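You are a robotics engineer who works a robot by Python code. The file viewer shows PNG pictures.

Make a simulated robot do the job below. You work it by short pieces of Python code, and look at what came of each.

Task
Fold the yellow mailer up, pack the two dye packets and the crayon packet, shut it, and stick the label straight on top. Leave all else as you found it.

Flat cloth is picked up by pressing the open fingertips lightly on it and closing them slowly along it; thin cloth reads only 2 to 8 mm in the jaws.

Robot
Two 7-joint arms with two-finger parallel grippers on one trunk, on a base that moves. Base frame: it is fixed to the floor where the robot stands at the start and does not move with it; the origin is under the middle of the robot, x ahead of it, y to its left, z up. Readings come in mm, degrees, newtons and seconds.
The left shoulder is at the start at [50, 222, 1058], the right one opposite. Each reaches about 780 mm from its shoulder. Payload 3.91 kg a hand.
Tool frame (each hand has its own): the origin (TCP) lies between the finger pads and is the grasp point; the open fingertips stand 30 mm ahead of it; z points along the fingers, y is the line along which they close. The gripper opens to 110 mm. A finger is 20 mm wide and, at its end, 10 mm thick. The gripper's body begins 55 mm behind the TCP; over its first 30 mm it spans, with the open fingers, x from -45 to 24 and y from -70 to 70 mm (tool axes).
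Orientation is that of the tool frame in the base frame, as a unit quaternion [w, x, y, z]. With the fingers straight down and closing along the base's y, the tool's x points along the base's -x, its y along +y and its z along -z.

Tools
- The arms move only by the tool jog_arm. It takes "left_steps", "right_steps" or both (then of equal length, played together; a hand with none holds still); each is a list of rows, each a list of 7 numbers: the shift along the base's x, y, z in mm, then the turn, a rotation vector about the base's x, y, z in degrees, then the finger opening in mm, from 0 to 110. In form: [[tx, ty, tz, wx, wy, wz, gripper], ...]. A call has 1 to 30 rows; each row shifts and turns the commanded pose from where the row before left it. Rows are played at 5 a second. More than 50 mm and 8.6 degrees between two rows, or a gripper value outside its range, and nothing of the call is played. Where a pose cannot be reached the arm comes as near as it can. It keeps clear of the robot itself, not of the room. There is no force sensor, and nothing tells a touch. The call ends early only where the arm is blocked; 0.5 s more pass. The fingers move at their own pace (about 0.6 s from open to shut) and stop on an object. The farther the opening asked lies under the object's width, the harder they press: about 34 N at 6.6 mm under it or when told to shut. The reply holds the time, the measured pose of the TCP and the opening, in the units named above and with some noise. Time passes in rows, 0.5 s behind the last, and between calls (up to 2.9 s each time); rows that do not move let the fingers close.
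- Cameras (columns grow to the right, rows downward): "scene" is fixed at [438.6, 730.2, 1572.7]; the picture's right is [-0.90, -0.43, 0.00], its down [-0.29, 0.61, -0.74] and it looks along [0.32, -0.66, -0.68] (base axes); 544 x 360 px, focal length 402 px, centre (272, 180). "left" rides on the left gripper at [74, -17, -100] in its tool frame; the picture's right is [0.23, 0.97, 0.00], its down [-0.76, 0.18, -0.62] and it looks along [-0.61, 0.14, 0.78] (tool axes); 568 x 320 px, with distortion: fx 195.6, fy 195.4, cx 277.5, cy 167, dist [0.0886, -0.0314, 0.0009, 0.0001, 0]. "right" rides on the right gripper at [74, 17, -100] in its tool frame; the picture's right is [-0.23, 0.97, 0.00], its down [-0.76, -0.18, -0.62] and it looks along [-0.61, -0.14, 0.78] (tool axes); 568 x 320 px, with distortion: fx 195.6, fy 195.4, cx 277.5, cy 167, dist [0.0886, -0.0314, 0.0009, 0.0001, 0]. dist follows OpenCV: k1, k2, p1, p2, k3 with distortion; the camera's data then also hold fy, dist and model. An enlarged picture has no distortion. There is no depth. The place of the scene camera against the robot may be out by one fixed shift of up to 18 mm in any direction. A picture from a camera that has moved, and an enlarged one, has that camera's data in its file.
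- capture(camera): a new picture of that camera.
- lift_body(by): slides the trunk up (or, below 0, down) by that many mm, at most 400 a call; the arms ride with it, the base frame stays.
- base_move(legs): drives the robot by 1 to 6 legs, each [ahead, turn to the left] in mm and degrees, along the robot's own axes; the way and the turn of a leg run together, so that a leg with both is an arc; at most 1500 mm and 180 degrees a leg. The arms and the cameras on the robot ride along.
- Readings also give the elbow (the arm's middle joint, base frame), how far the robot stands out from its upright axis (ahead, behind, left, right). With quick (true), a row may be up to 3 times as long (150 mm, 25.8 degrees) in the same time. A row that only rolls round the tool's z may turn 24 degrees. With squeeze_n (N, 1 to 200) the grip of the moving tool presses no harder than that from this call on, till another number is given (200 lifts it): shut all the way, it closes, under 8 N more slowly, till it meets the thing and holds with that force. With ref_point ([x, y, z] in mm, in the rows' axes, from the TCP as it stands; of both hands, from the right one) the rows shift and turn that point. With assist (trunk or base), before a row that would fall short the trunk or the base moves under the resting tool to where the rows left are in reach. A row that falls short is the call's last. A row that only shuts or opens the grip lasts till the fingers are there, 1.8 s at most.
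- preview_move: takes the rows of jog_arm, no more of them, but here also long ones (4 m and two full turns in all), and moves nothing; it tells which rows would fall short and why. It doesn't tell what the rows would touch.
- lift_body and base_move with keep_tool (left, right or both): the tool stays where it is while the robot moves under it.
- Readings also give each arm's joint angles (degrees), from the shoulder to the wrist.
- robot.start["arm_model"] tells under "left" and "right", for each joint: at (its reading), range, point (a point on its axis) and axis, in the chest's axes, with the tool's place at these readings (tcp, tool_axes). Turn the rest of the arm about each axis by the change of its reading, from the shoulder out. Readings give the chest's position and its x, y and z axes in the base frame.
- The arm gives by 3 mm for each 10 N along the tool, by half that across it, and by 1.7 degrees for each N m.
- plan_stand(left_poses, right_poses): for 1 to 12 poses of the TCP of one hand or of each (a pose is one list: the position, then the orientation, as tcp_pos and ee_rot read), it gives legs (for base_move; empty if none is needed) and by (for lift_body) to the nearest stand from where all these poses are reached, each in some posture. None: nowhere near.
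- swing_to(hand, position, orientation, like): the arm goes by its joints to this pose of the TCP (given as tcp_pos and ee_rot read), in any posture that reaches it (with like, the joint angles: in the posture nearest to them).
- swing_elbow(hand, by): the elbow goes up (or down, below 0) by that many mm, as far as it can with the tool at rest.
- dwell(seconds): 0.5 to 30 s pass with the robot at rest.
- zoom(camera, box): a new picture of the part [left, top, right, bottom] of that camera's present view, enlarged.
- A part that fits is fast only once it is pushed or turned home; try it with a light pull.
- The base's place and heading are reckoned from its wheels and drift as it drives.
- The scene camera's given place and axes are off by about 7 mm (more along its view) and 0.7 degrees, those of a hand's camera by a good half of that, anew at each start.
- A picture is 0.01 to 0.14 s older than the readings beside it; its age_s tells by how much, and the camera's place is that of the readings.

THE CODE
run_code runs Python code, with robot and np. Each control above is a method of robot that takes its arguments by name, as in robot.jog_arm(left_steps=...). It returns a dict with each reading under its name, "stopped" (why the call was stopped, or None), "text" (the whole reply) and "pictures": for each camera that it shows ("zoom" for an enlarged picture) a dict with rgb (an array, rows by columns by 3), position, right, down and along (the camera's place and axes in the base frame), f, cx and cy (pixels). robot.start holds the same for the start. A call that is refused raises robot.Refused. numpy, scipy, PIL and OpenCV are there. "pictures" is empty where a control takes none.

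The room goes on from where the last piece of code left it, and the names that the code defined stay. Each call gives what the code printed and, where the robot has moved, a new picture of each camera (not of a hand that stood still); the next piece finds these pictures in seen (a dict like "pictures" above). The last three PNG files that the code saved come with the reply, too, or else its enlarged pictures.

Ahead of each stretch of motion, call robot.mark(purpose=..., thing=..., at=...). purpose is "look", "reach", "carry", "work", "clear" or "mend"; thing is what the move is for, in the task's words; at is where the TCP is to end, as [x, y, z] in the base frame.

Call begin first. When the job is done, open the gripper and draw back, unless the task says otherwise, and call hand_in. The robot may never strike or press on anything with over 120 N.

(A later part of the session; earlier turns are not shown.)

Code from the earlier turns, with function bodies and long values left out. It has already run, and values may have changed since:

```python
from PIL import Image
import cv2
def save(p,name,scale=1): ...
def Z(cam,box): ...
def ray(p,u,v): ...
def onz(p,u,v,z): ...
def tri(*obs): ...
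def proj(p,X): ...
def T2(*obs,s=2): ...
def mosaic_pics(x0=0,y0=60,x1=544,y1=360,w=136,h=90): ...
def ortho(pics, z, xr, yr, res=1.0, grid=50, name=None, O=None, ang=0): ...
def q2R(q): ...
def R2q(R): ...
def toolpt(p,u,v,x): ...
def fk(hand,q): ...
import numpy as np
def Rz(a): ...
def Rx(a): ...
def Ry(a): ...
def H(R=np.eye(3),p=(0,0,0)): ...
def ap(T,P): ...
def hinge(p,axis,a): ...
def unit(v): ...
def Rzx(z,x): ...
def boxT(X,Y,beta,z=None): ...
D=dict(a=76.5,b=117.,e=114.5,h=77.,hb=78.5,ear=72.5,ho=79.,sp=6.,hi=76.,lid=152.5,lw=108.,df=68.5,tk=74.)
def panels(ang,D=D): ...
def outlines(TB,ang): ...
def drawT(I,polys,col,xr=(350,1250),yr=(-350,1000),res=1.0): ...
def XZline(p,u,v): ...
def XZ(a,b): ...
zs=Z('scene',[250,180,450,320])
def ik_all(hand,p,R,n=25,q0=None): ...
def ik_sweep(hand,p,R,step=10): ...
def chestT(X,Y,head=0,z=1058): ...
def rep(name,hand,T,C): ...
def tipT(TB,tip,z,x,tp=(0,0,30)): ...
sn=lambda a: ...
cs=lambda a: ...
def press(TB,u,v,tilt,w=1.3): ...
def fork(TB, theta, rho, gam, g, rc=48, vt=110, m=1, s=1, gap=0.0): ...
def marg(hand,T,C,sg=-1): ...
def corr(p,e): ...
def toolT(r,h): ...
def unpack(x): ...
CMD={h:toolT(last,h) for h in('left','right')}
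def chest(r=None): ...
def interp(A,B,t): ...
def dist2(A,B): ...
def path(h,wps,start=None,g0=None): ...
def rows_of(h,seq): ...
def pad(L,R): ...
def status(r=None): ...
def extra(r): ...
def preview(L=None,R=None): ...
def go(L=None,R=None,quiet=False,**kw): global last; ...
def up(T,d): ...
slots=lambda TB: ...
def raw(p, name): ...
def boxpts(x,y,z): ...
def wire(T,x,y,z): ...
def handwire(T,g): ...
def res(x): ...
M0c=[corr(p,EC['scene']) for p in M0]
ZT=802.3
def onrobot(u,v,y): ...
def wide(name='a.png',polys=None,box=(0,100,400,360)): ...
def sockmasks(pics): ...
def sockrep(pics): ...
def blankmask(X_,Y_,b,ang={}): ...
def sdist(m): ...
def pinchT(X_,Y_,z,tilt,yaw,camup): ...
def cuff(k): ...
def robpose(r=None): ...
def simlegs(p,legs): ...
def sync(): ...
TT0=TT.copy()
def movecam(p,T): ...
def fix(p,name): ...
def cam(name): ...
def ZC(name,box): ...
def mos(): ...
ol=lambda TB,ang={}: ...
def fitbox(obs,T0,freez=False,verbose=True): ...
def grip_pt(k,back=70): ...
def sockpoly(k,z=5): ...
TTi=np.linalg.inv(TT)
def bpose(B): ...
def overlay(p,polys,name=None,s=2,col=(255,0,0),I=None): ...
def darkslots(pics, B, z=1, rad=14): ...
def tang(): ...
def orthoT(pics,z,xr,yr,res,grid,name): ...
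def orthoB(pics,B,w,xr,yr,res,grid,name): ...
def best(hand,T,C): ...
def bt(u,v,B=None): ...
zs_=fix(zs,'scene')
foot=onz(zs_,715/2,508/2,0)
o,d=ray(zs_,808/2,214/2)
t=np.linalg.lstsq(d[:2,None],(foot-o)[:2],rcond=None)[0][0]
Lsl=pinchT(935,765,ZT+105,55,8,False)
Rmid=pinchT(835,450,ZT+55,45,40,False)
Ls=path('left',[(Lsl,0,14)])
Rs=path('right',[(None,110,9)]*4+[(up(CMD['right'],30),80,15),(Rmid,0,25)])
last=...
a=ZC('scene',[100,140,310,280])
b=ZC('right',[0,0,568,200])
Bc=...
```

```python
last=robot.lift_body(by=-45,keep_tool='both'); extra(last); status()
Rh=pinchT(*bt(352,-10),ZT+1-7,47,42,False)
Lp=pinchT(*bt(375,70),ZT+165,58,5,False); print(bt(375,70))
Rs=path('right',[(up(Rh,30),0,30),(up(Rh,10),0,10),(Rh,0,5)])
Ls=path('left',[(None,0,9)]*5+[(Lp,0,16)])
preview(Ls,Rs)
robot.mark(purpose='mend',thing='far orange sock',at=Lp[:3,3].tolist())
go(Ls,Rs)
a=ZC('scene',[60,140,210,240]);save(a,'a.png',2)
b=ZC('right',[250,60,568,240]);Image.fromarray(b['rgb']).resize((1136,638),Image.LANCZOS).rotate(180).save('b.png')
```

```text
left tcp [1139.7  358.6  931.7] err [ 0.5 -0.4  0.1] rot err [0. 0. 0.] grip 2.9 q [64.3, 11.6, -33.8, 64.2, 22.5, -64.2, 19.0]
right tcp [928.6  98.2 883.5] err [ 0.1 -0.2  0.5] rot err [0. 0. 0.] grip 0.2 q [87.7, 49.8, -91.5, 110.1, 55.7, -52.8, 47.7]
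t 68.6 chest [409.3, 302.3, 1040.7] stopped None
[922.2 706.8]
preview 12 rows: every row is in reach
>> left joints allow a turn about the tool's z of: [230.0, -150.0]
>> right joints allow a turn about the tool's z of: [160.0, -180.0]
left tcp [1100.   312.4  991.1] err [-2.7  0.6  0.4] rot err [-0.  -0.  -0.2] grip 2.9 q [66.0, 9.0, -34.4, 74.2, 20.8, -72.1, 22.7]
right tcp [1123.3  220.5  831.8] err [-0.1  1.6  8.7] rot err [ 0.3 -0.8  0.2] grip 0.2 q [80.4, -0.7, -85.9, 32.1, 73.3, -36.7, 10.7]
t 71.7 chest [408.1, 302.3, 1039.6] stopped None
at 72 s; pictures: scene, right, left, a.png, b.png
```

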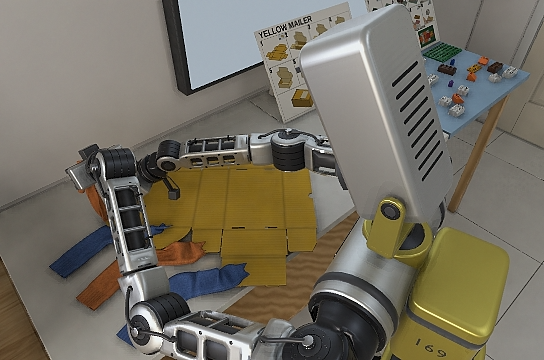

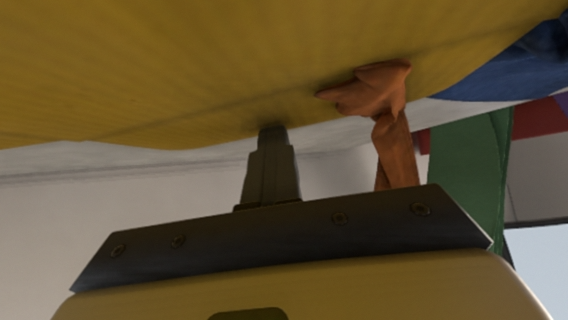

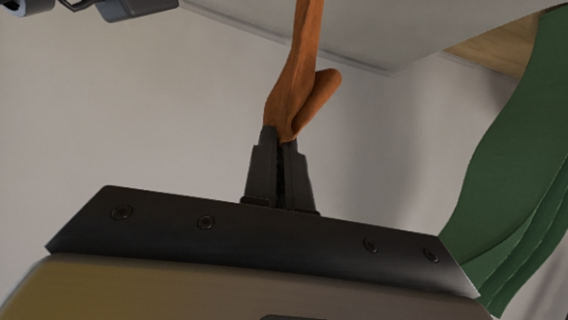

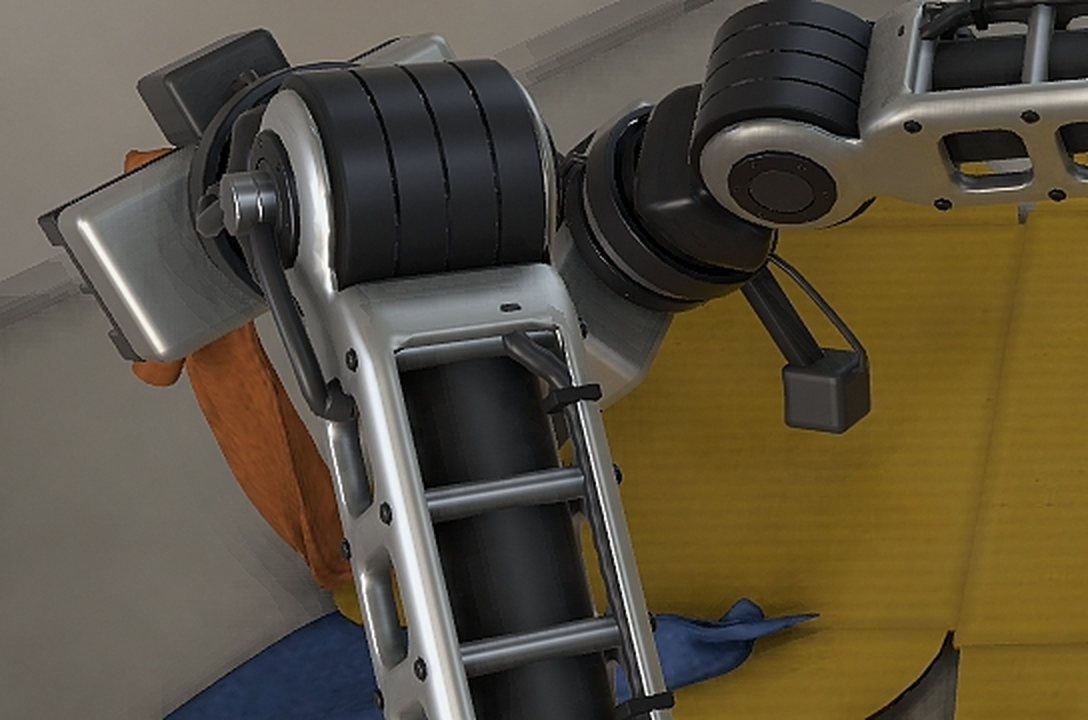

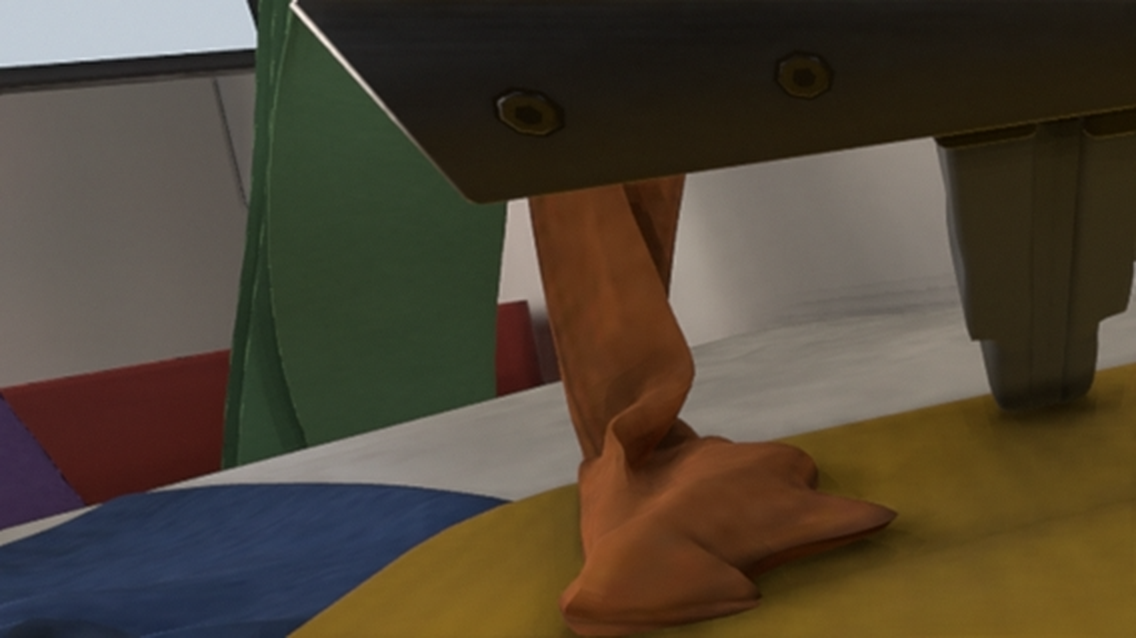

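```python
Lp2=pinchT(*bt(362,62),ZT+220,58,5,False)
go(path('left',[(Lp2,0,7)]))
def rview(name,box=(250,20,568,200)):
    b=ZC('right',list(box));Image.fromarray(b['rgb']).resize((1136,638),Image.LANCZOS).rotate(180).save(name);return b
rview('b.png');
```

```text
>> left joints allow a turn about the tool's z of: [220.0, -180.0]
left tcp [1093.7  299.8 1041.3] err [-1.   1.  -4.4] rot err [ 0.2  0.6 -0.1] grip 2.8 q [72.8, 6.2, -33.5, 71.7, 22.0, -77.9, 22.3]
right tcp [1125.2  220.1  838.9] err [ 1.8  1.2 15.8] rot err [ 0.7 -1.7  0.2] grip 0.2 q [81.0, 0.0, -85.8, 33.3, 72.9, -36.5, 11.5]
t 76.7 chest [408.3, 302.2, 1039.5] stopped None
at 77 s; pictures: scene, right, left, b.png
```

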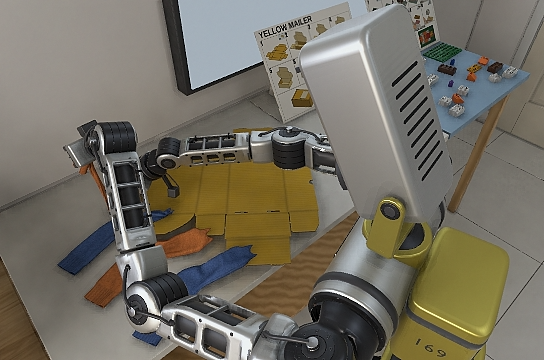

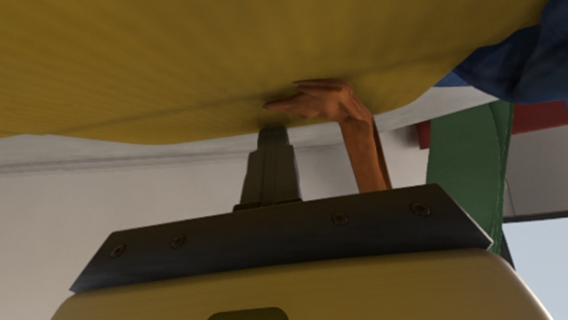

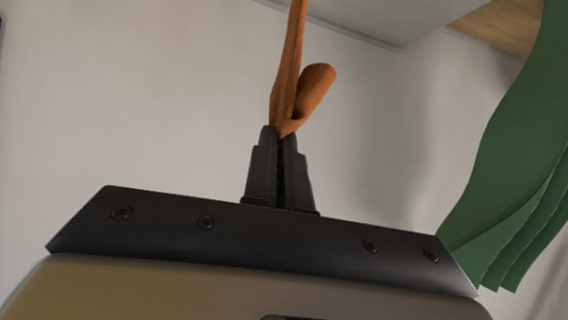

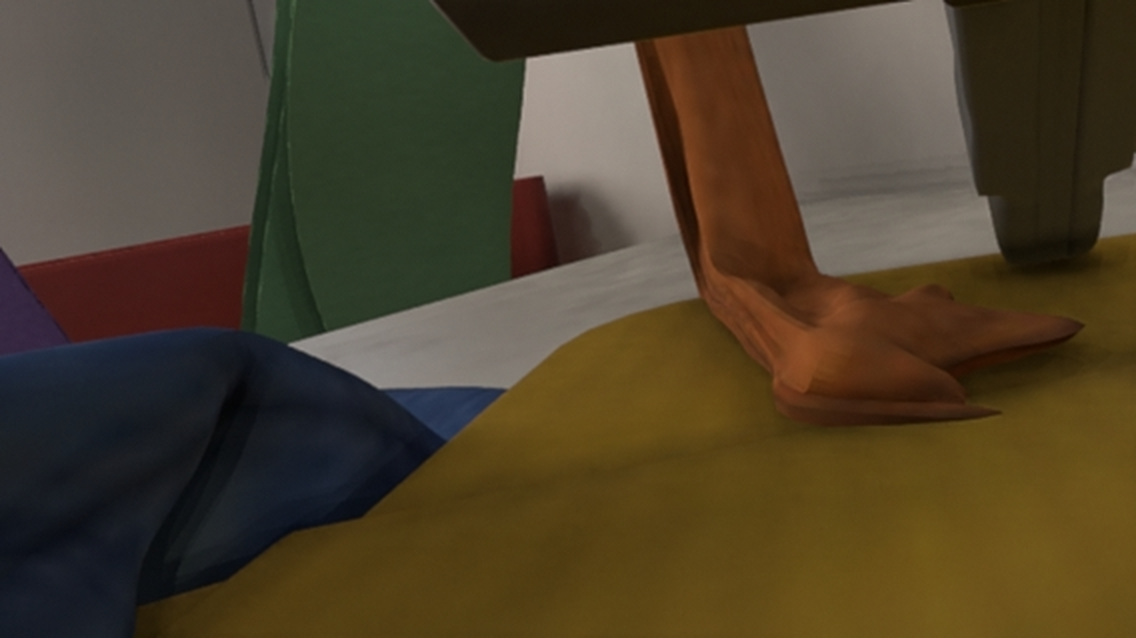

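```python
pre=[ZC('right',[250,60,410,150]),ZC('scene',[40,140,280,300])]
go(path('left',[(pinchT(*bt(372,70),ZT+150,58,5,False),0,15)]))
Image.fromarray(pre[0]['rgb']).resize((1136,638),Image.LANCZOS).rotate(180).save('a.png'); save(pre[1],'b.png',2)
c=ZC('scene',[40,140,280,300]);save(c,'c.png',2)
```

```text
>> left joints allow a turn about the tool's z of: [250.0, -150.0]
left tcp [1099.9  310.3  976.6] err [-0.1 -0.1  0.9] rot err [-0.1 -0.2 -0.2] grip 2.8 q [63.9, 8.9, -34.2, 74.9, 19.6, -70.8, 22.8]
right tcp [1123.4  219.7  833.3] err [ 0.   0.8 10.2] rot err [ 0.3 -1.   0.2] grip 0.2 q [80.3, -0.7, -85.9, 32.2, 73.3, -36.6, 10.7]
t 80.7 chest [408.0, 302.3, 1039.5] stopped None
at 81 s; pictures: scene, right, left, a.png, b.png, c.png
```

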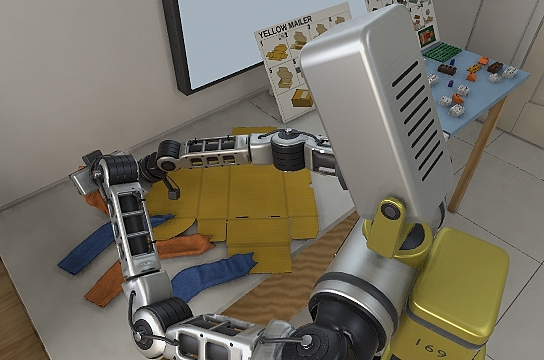

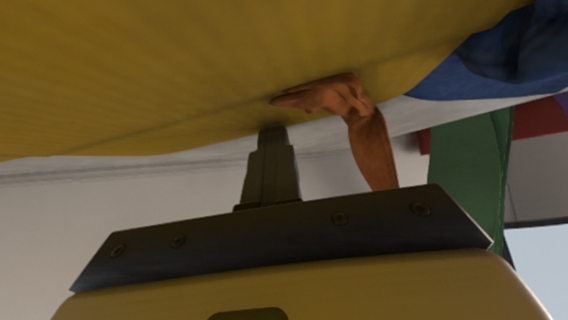

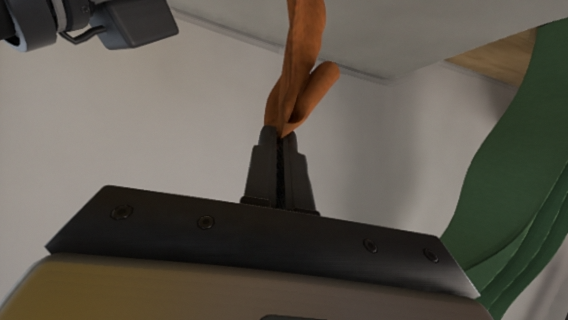

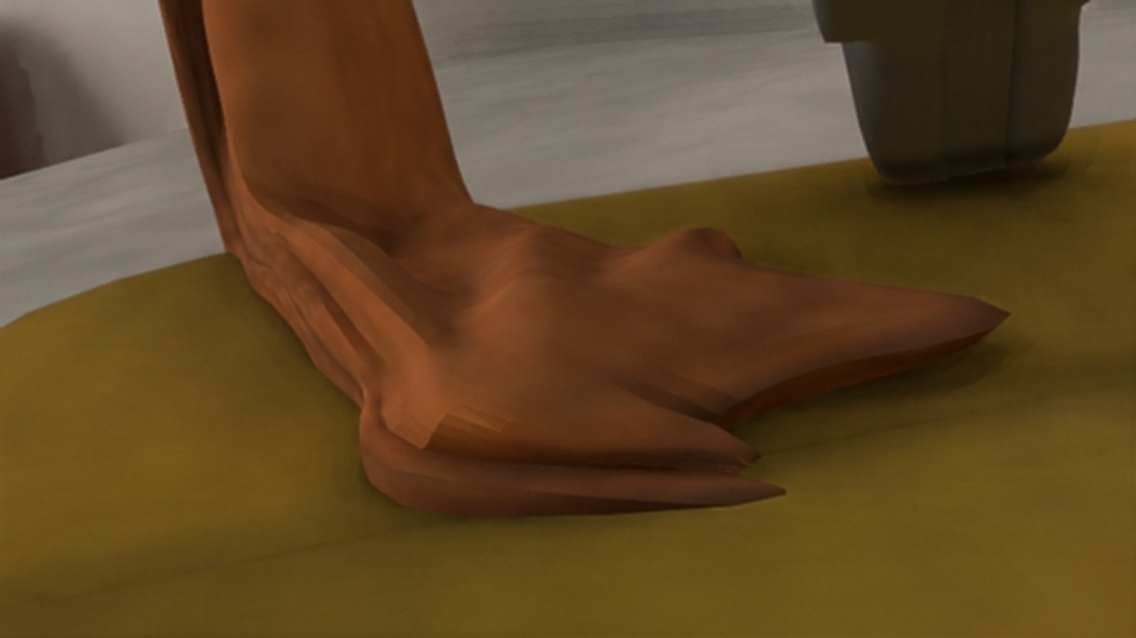

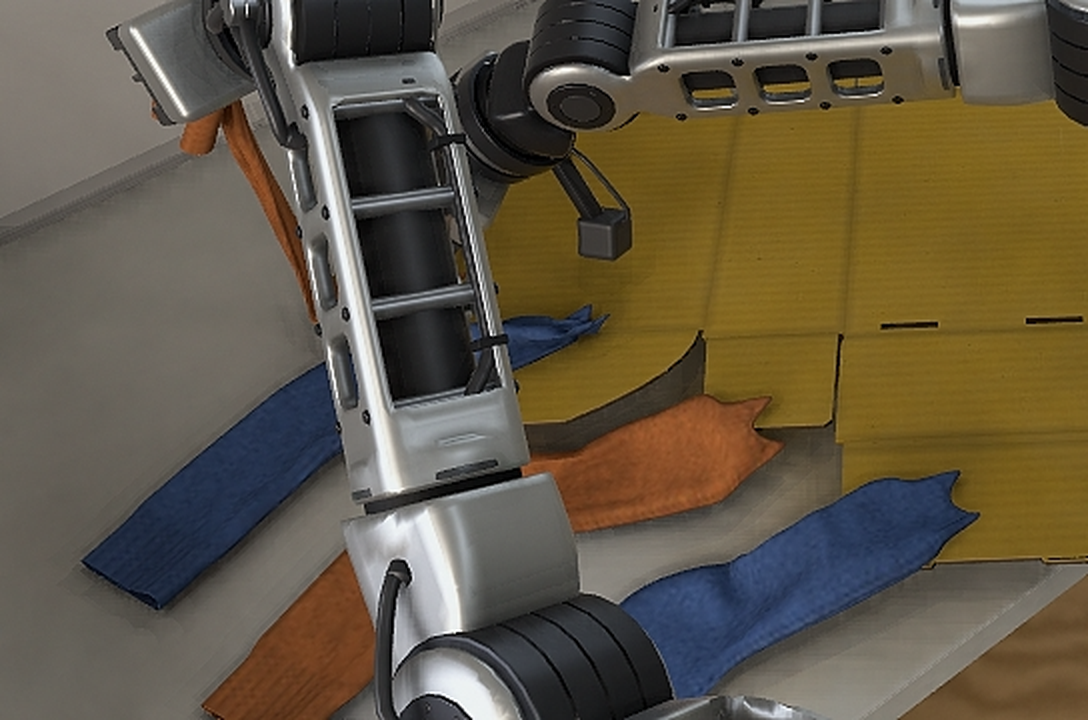

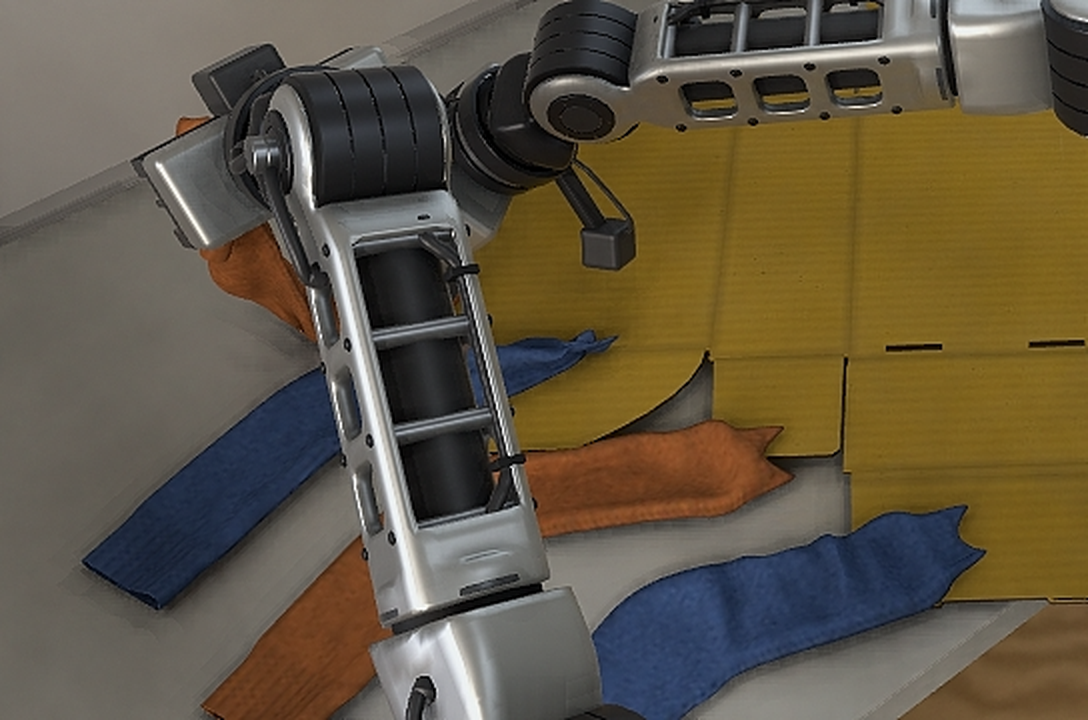

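```python
Bc=fitbox([(c,886,348,(56.3,111.5,1)),(c,942,347,(24.5,111.5,1)),(c,1029,344,(-24.5,111.5,1)),(c,1084,343,(-56.3,111.5,1)),(c,707,353,(155.5,108.5,1))],Bc); print(bpose(Bc))
M4=mos()
B0o=TT0@H(Rz(34.59),(759.8,434.3,803.3))
Ia=orthoB(M0c,B0o,4,(-90,400),(-20,340),0.6,50,None); Ib=orthoB(M4,Bc,4,(-90,400),(-20,340),0.6,50,None)
I=Image.new('RGB',(Ia.width*2,Ia.height));I.paste(Ia,(0,0));I.paste(Ib,(Ia.width,0));I.save('a.png')
b=cam('right');Image.fromarray(b['rgb']).resize((1136,640),Image.LANCZOS).rotate(180).save('b.png')
rview('c.png',(255,55,415,145));
```

```text
fit [ -4.2 -39.3   1.9   0. ] cost 0.4 max 0.7
[757.3 348.3  51.1 803.3]
at 81 s; pictures: a.png, b.png, c.png
```

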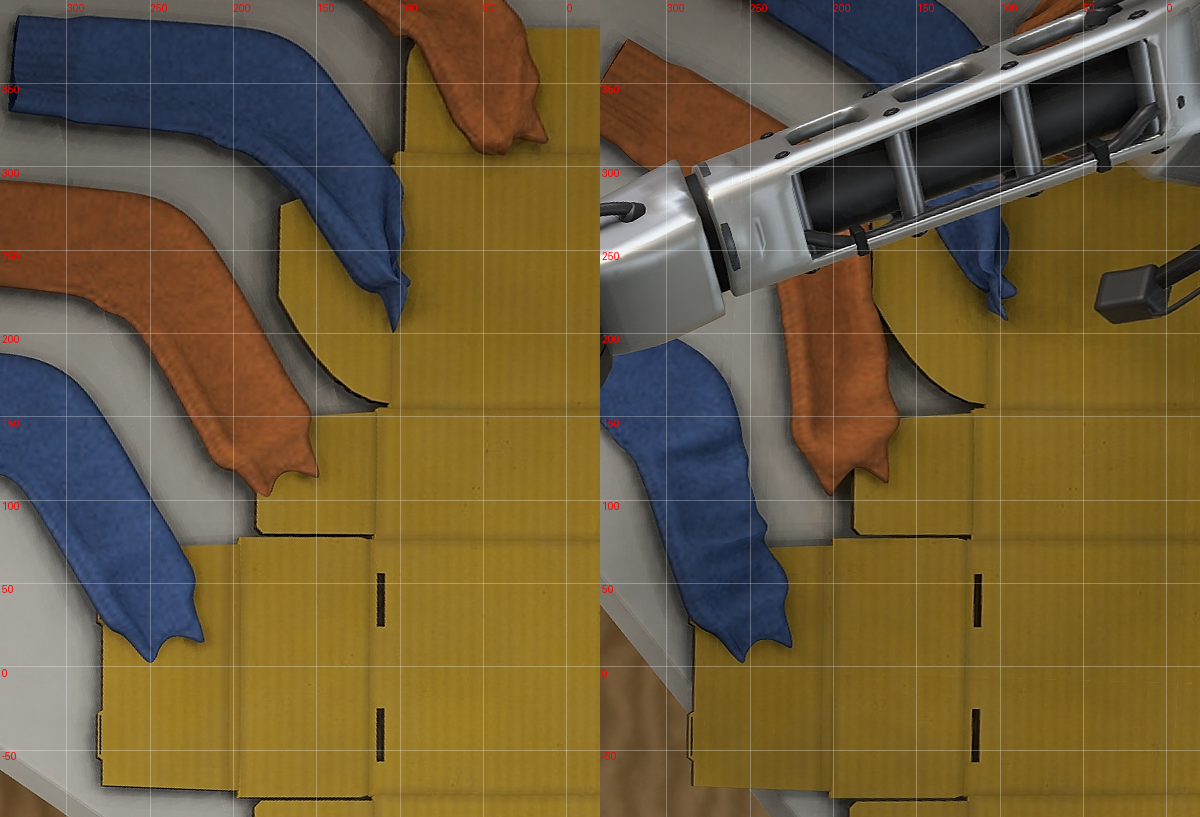

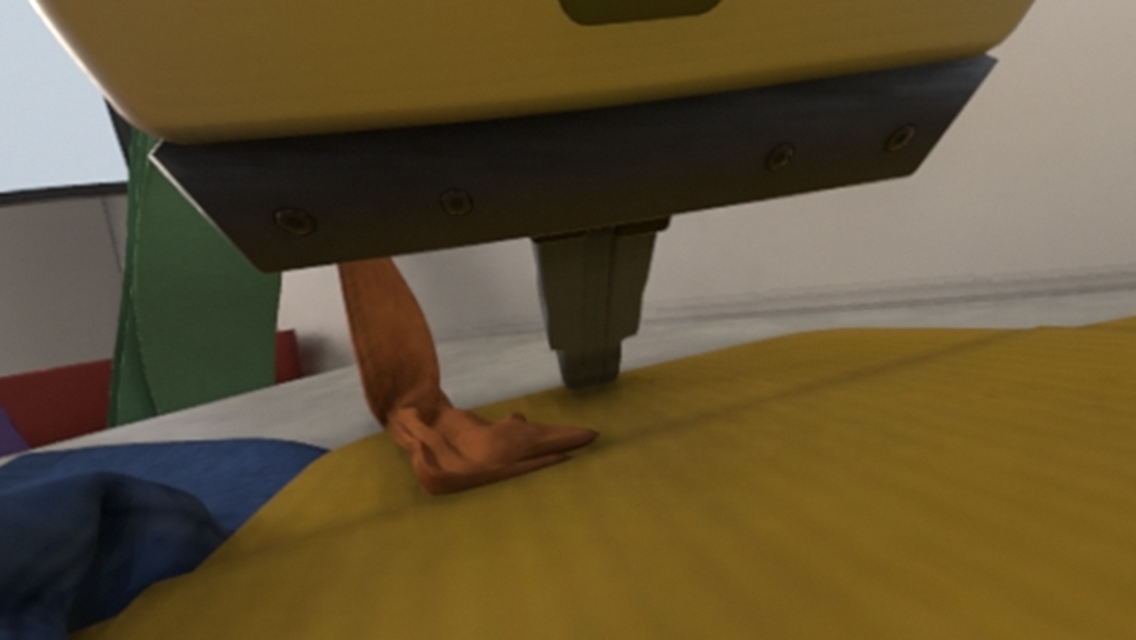

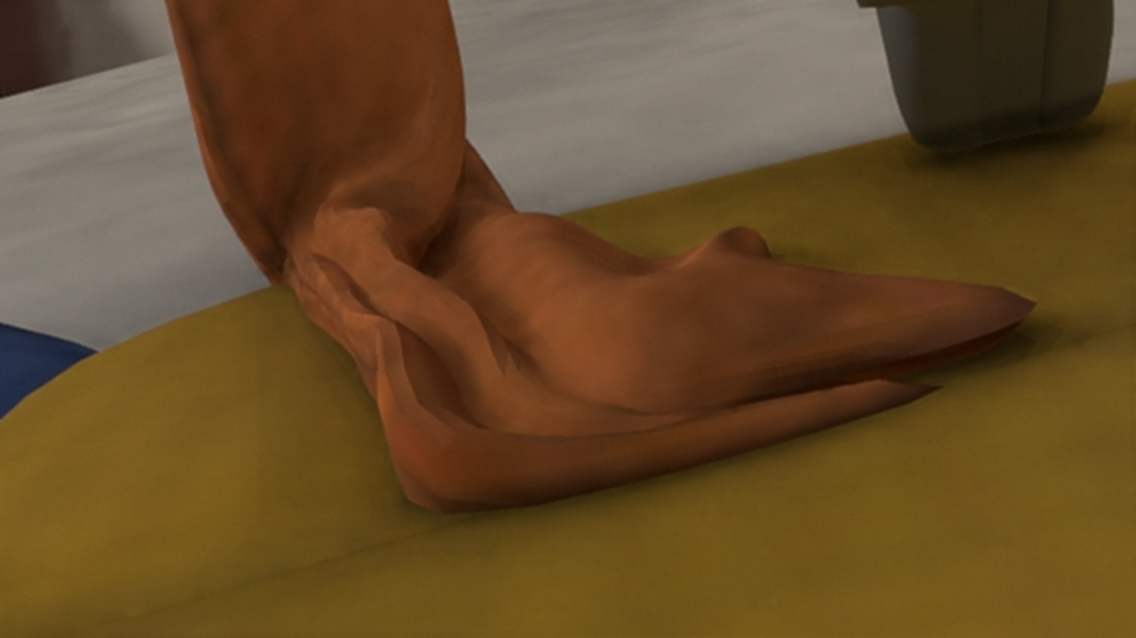

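```python
Bi=np.linalg.inv(Bc)
print('fingers',ap(Bi,ap(toolT(last,'right'),(10,0,30))))
b=ZC('right',[255,55,415,145])
for n,(u,v),w in[('tip',(1035,303),6),('tip2',(940,388),4),('left corner',(440,510),3),('edge L',(283,285),2),('edge R',(570,215),2),('bump',(770,255),3)]:
    print(n,ap(Bi,onz(b,(1136-u)/2,(638-v)/2,Bc[2,3]+w+3)))
print('left pinch',ap(Bi,ap(toolT(last,'left'),(10,0,30))))
```

```text
fingers [357.9  18.1   3.5]
tip [302.6  34.7   9. ]
tip2 [299.7  41.8   7. ]
left corner [305.3  69.    6. ]
edge L [362.1  86.    5. ]
edge R [362.  61.   5.]
bump [332.7  46.4   6. ]
left pinch [379.5  96.6 150. ]
at 81 s; pictures: 198_zoom.png
```

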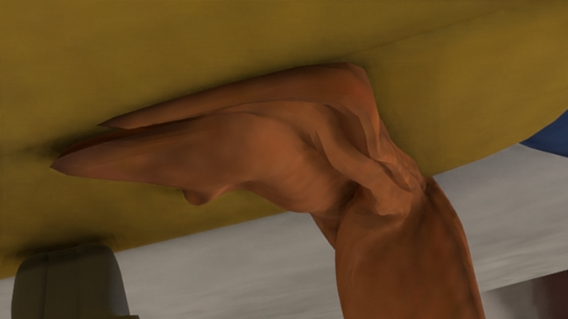

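```python
def lpose(u,v,w,tilt=48,yaw=-20): return pinchT(*bt(u,v),ZT+w,tilt,yaw,False)
Ls=path('left',[(lpose(378,170,120,54,-5),0,25),(lpose(378,228,45),0,25),(lpose(378,245,40),0,9),(lpose(378,285,40),0,5)])
preview(Ls)
robot.mark(purpose='mend',thing='far orange sock',at=Ls[-1][0][:3,3].tolist())
go(Ls)
rview('a.png',(230,40,568,230)); c=ZC('scene',[40,140,280,300]);overlay(c,ol(Bc),'c.png');
```

```text
preview 18 rows: every row is in reach
>> left joints allow a turn about the tool's z of: [160.0, -240.0]
left tcp [1014.2  477.2  868.4] err [-1.4 -1.9 -0.4] rot err [-0.4 -0.4 -0.1] grip 2.8 q [40.2, 39.1, -20.9, 93.2, 62.0, -70.6, -14.0]
right tcp [1123.7  221.3  830.6] err [0.3 2.4 7.5] rot err [ 0.2 -0.9  0.1] grip 0.2 q [80.3, -0.7, -85.9, 32.2, 73.3, -36.7, 10.7]
t 84.7 chest [408.1, 302.0, 1039.4] stopped None
at 85 s; pictures: scene, left, a.png, c.png
```

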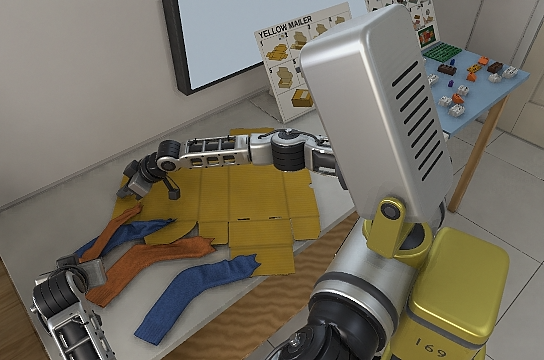

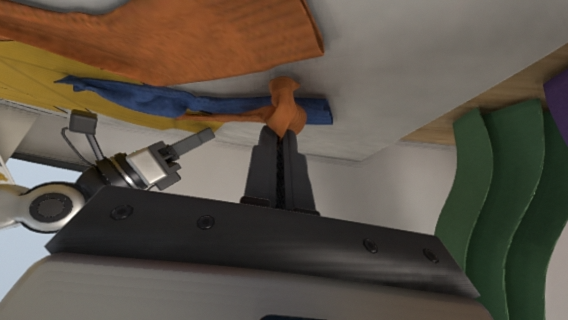

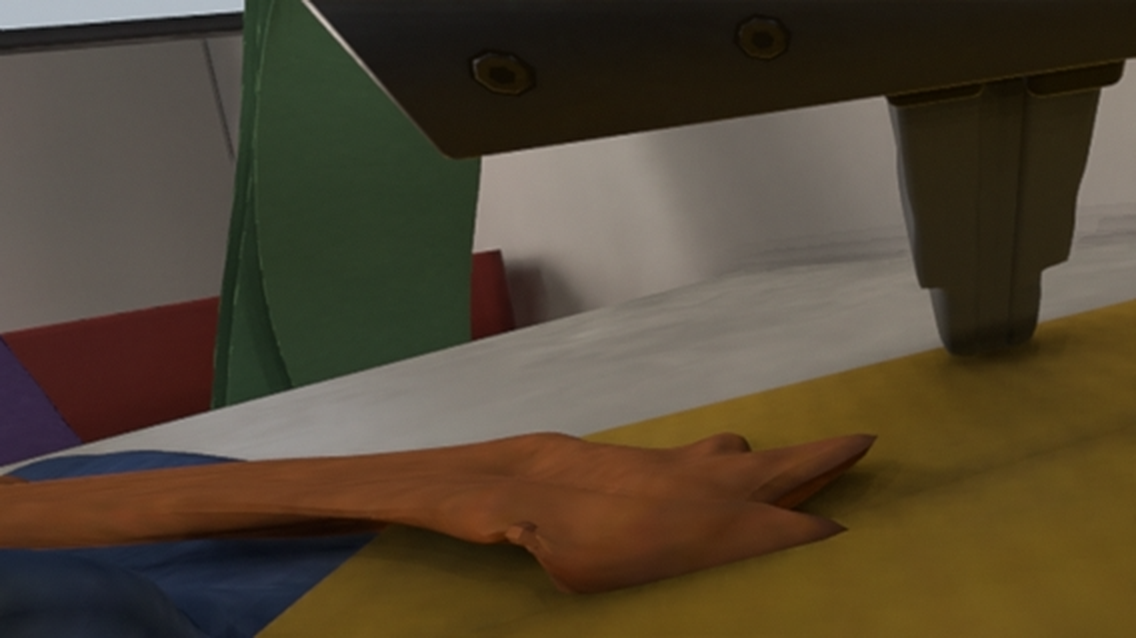

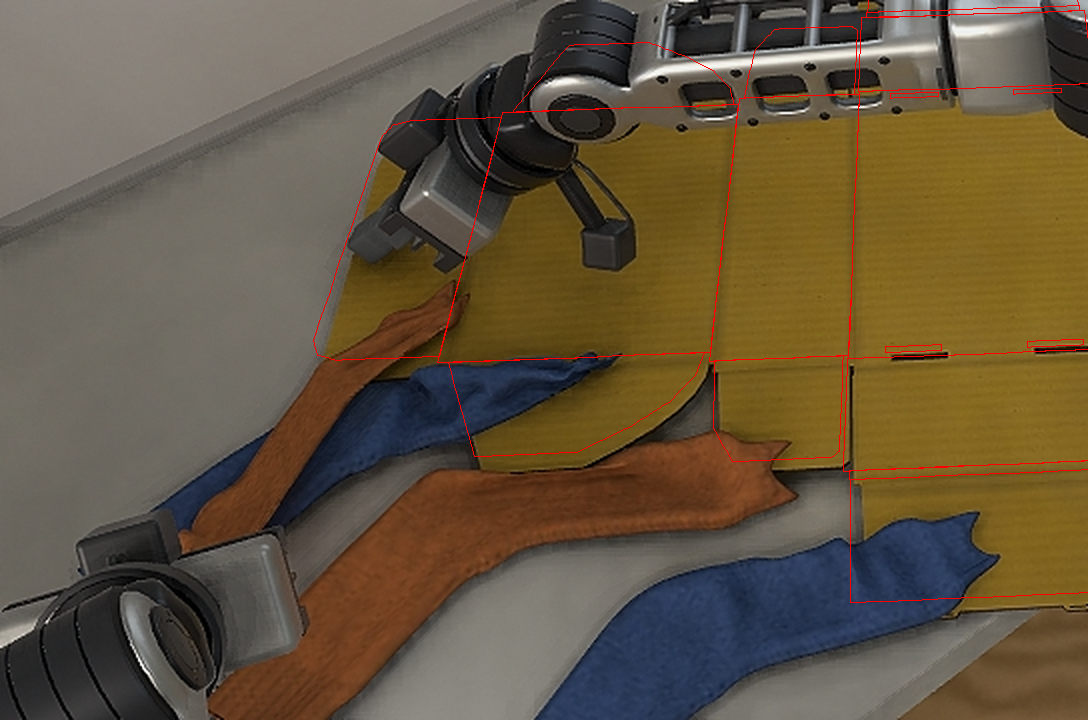

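```python
l=ZC('left',[140,90,260,157]);Image.fromarray(l['rgb']).resize((1136,638),Image.LANCZOS).rotate(180).save('a.png')
c=ZC('scene',[95,190,185,250]);save(c,'b.png',2)
rview('c.png',(290,60,450,150));
```

```text
at 85 s; pictures: a.png, b.png, c.png
```

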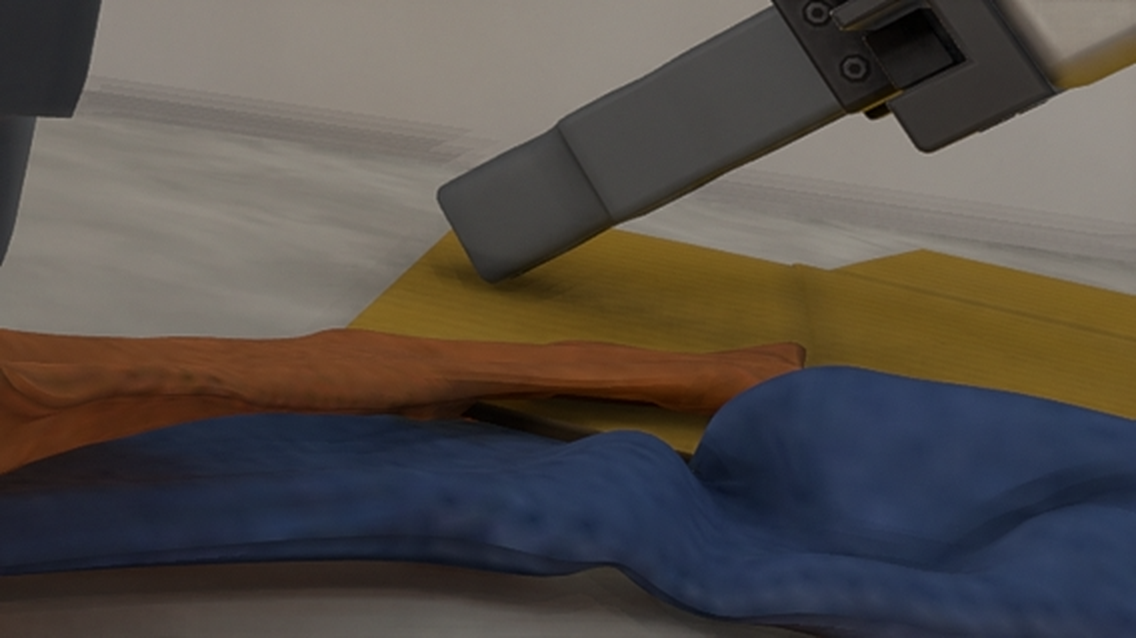

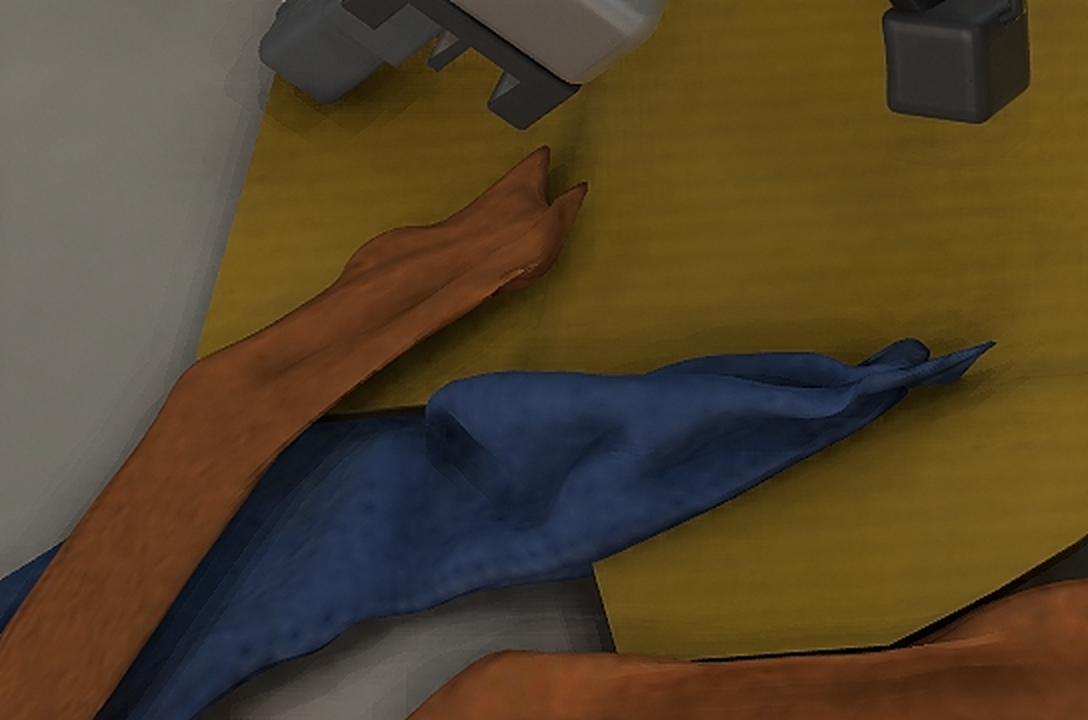

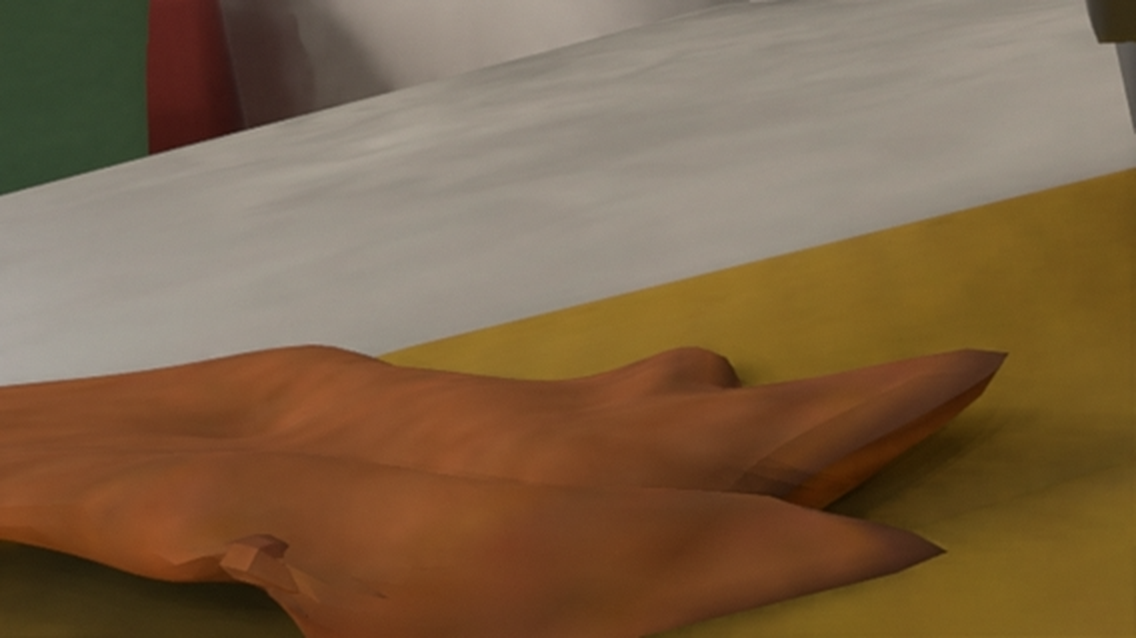

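```python
def rs(name):
    return rview(name,(250,40,490,175))
p0=rs('a.png')
Ls=path('left',[(None,0,9),(None,0,9),(lpose(378,315,38),0,4)]); Rs=path('right',[(up(CMD['right'],-5),0,3)])
go(Ls,Rs)
p1=rs('b.png')
c=ZC('scene',[40,140,280,300]);overlay(c,ol(Bc),'c.png');
```

```text
>> left joints allow a turn about the tool's z of: [160.0, -250.0]
>> right joints allow a turn about the tool's z of: [170.0, -180.0]
left tcp [1000.7  502.6  866.1] err [-0.4 -2.8 -0.7] rot err [-0.2 -0.2 -0.4] grip 2.8 q [36.4, 43.2, -17.6, 95.5, 65.9, -70.6, -16.2]
right tcp [1126.2  221.4  830.9] err [ 2.8  2.5 12.8] rot err [ 0.4 -1.4  0.1] grip 0.2 q [80.1, -1.4, -85.5, 30.8, 73.5, -35.9, 9.8]
t 87.2 chest [407.6, 302.0, 1039.4] stopped None
at 87 s; pictures: scene, left, a.png, b.png, c.png
```

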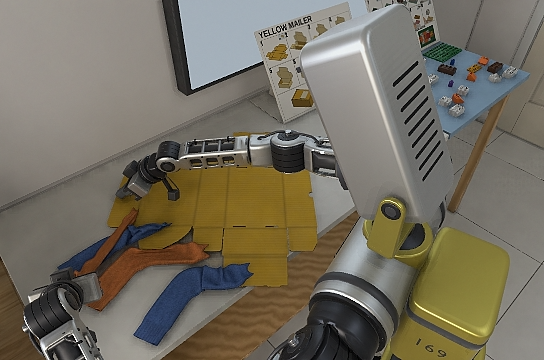

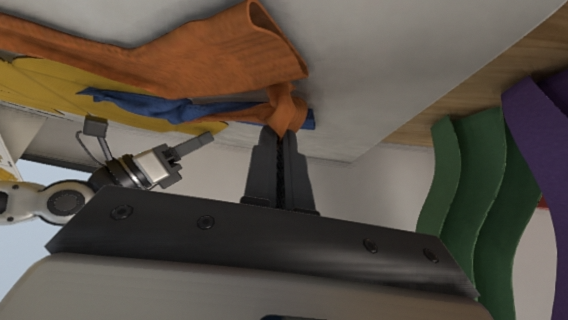

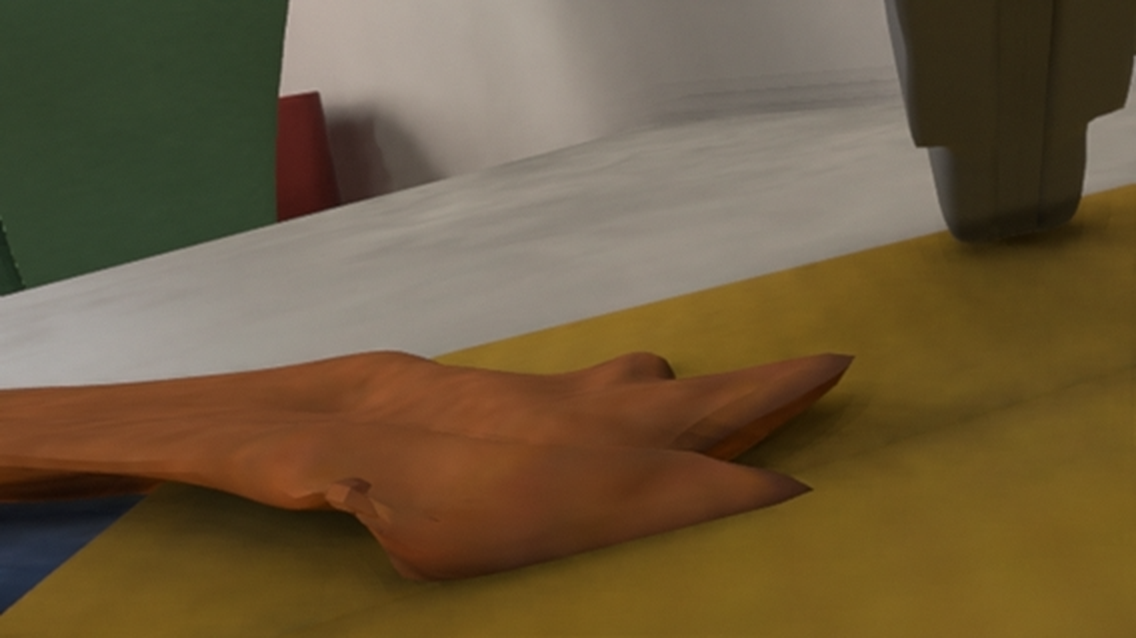

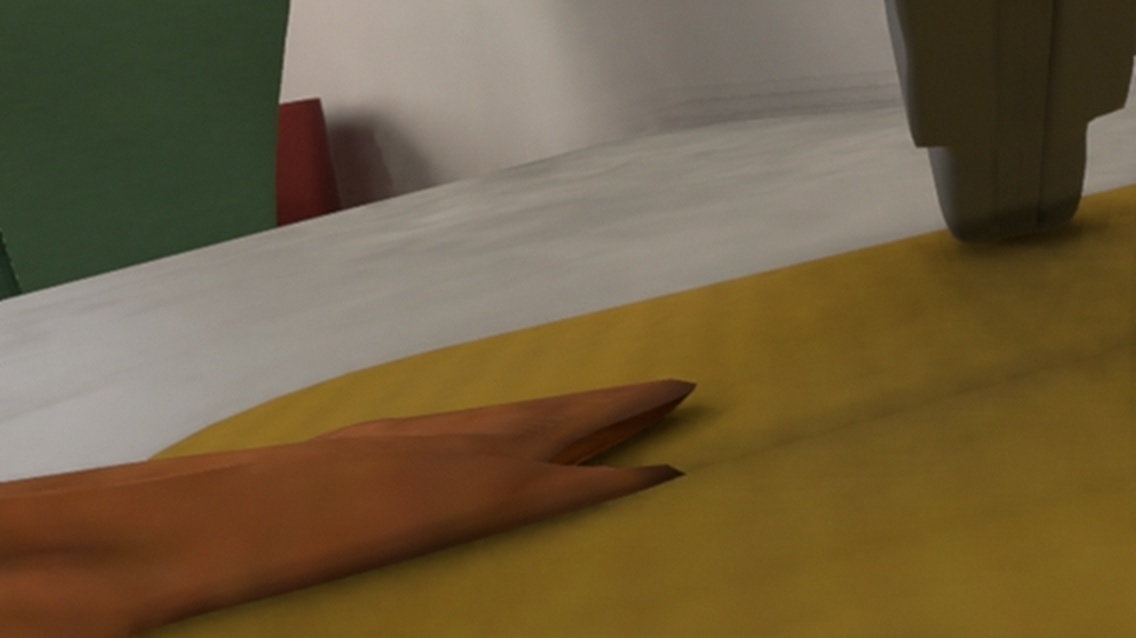

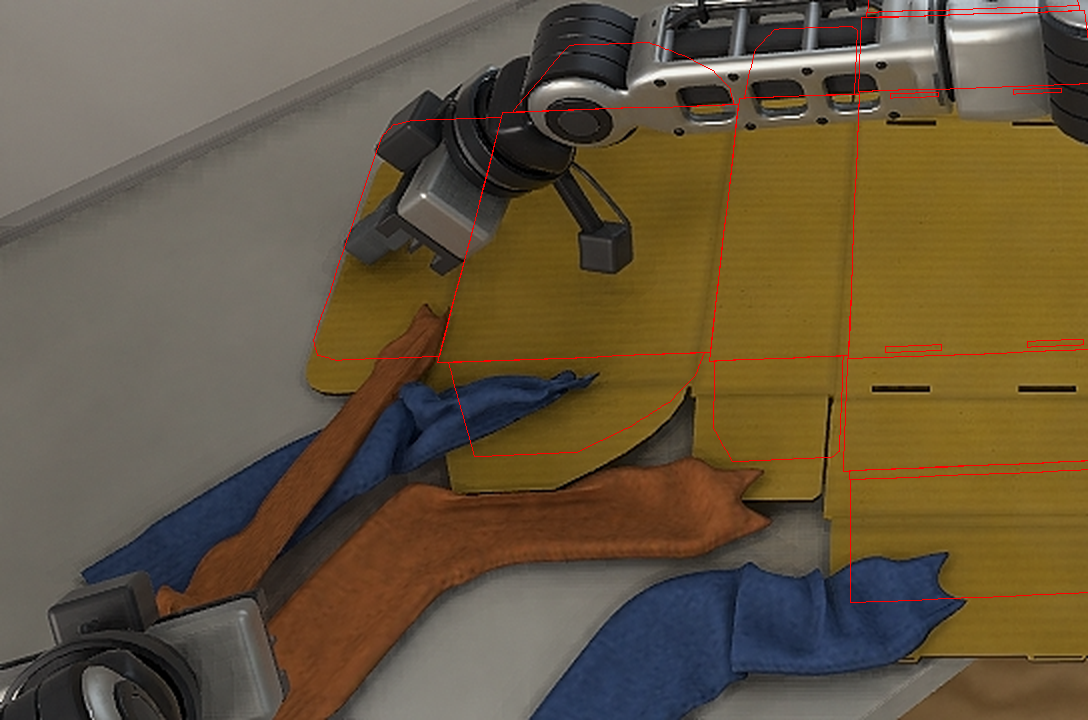

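```python
def findslots(B,box=(195,150,330,255),name=None,w=1.0,rng_=30):
    """fit the box pose to the dark slots seen by the scene camera"""
    p=ZC('scene',list(box)); res=0.5
    I=np.array(orthoB(p,B,w,(-110,110),(-160,160),res,0,name)); g=cv2.cvtColor(I,cv2.COLOR_RGB2HSV)
    yel=((g[...,0]>15)&(g[...,0]<32)&(g[...,1]>150)&(g[...,2]>70)).astype(np.uint8)
    n,lab,st,cen=cv2.connectedComponentsWithStats(1-yel); P=[];Q=[]
    for i in range(1,n):
        if 300<st[i,4]<1100 and 54<st[i,3]<76 and st[i,2]<36:
            r_,c_=np.nonzero(lab==i); q=np.array([110-(r_.mean()+.5)*res,160-(c_.mean()+.5)*res])
            P.append(q)
    return P,p
Bc=fitbox([(c,872,389,(56.3,111.5,1)),(c,930,389,(24.5,111.5,1)),(c,1019,389,(-24.5,111.5,1)),(c,1076,389,(-56.3,111.5,1)),(c,887,123,(56.3,-111.5,1)),(c,935,124,(24.5,-111.5,1))],Bc); print(bpose(Bc))
Bi=np.linalg.inv(Bc)
for n,uv in(('tip',(427,304)),('tip2',(447,312)),('mid',(425,350)),('edge',(385,388))): print(n,ap(Bi,onz(c,uv[0]/2,uv[1]/2,Bc[2,3]+6)))
print('fingers',ap(Bi,ap(toolT(last,'right'),(10,0,30))),'pinch',ap(Bi,ap(toolT(last,'left'),(10,0,30))))
orthoB(ZC('scene',[80,170,200,250]),Bc,4,(180,400),(-30,220),0.3,20,'a.png');
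```

```text
fit [ 4.2 31.3 -1.3  0. ] cost 0.8 max 0.7
[735.6 371.1  49.8 803.3]
tip [316.4  42.8   6. ]
tip2 [303.5  49.5   6. ]
mid [309.6  78.6   6. ]
edge [325.4 106.2   6. ]
fingers [357.3  -5.    1.2] pinch [365.6 289.7  36.4]
at 87 s; pictures: a.png
```

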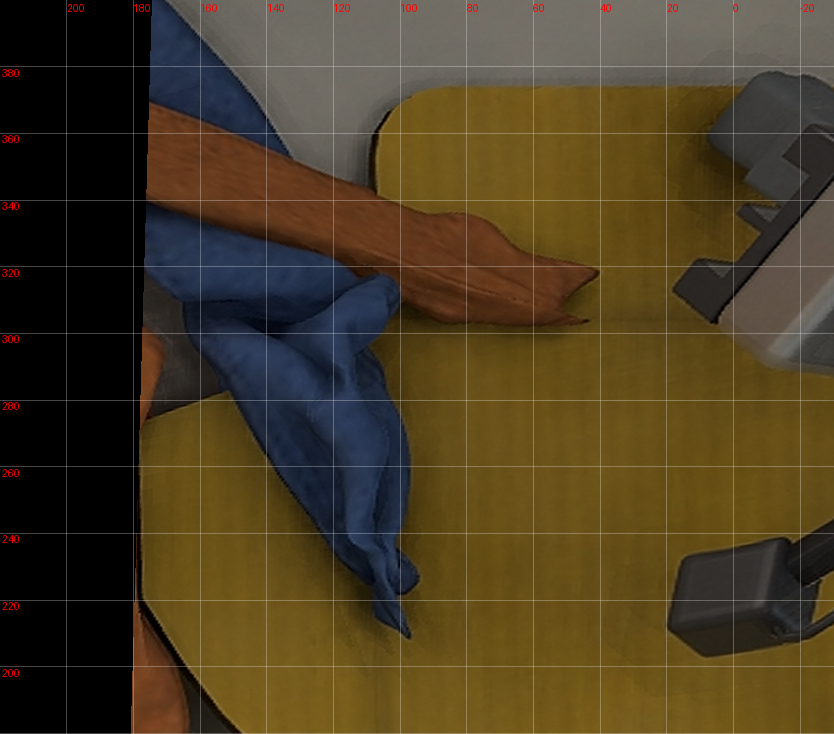

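```python
D.update(lid=149.5,tk=70.)
Ls=path('left',[(lpose(360,365,34),0,7)]); Rs=path('right',[(up(CMD['right'],-2),0,3)])
preview(Ls)
robot.mark(purpose='mend',thing='far orange sock',at=Ls[-1][0][:3,3].tolist())
go(Ls,Rs)
p1=rview('b.png',(250,20,568,200))
c=ZC('scene',[20,140,290,320]);overlay(c,ol(Bc),'c.png');
```

```text
preview 11 rows: every row is in reach
>> left joints allow a turn about the tool's z of: [150.0, -230.0]
>> right joints allow a turn about the tool's z of: [170.0, -180.0]
left tcp [960.9 564.9 861.5] err [-0.1 -1.8 -1.3] rot err [-0.4 -0.4 -0.3] grip 2.8 q [23.2, 52.9, -7.0, 100.9, 75.4, -68.4, -21.4]
right tcp [1125.   221.7  829.7] err [ 1.6  2.8 13.6] rot err [ 0.5 -1.6  0.3] grip 0.2 q [80.0, -1.1, -85.5, 31.3, 73.3, -35.6, 10.0]
t 90.0 chest [408.1, 302.5, 1039.9] stopped None
at 90 s; pictures: scene, left, b.png, c.png
```

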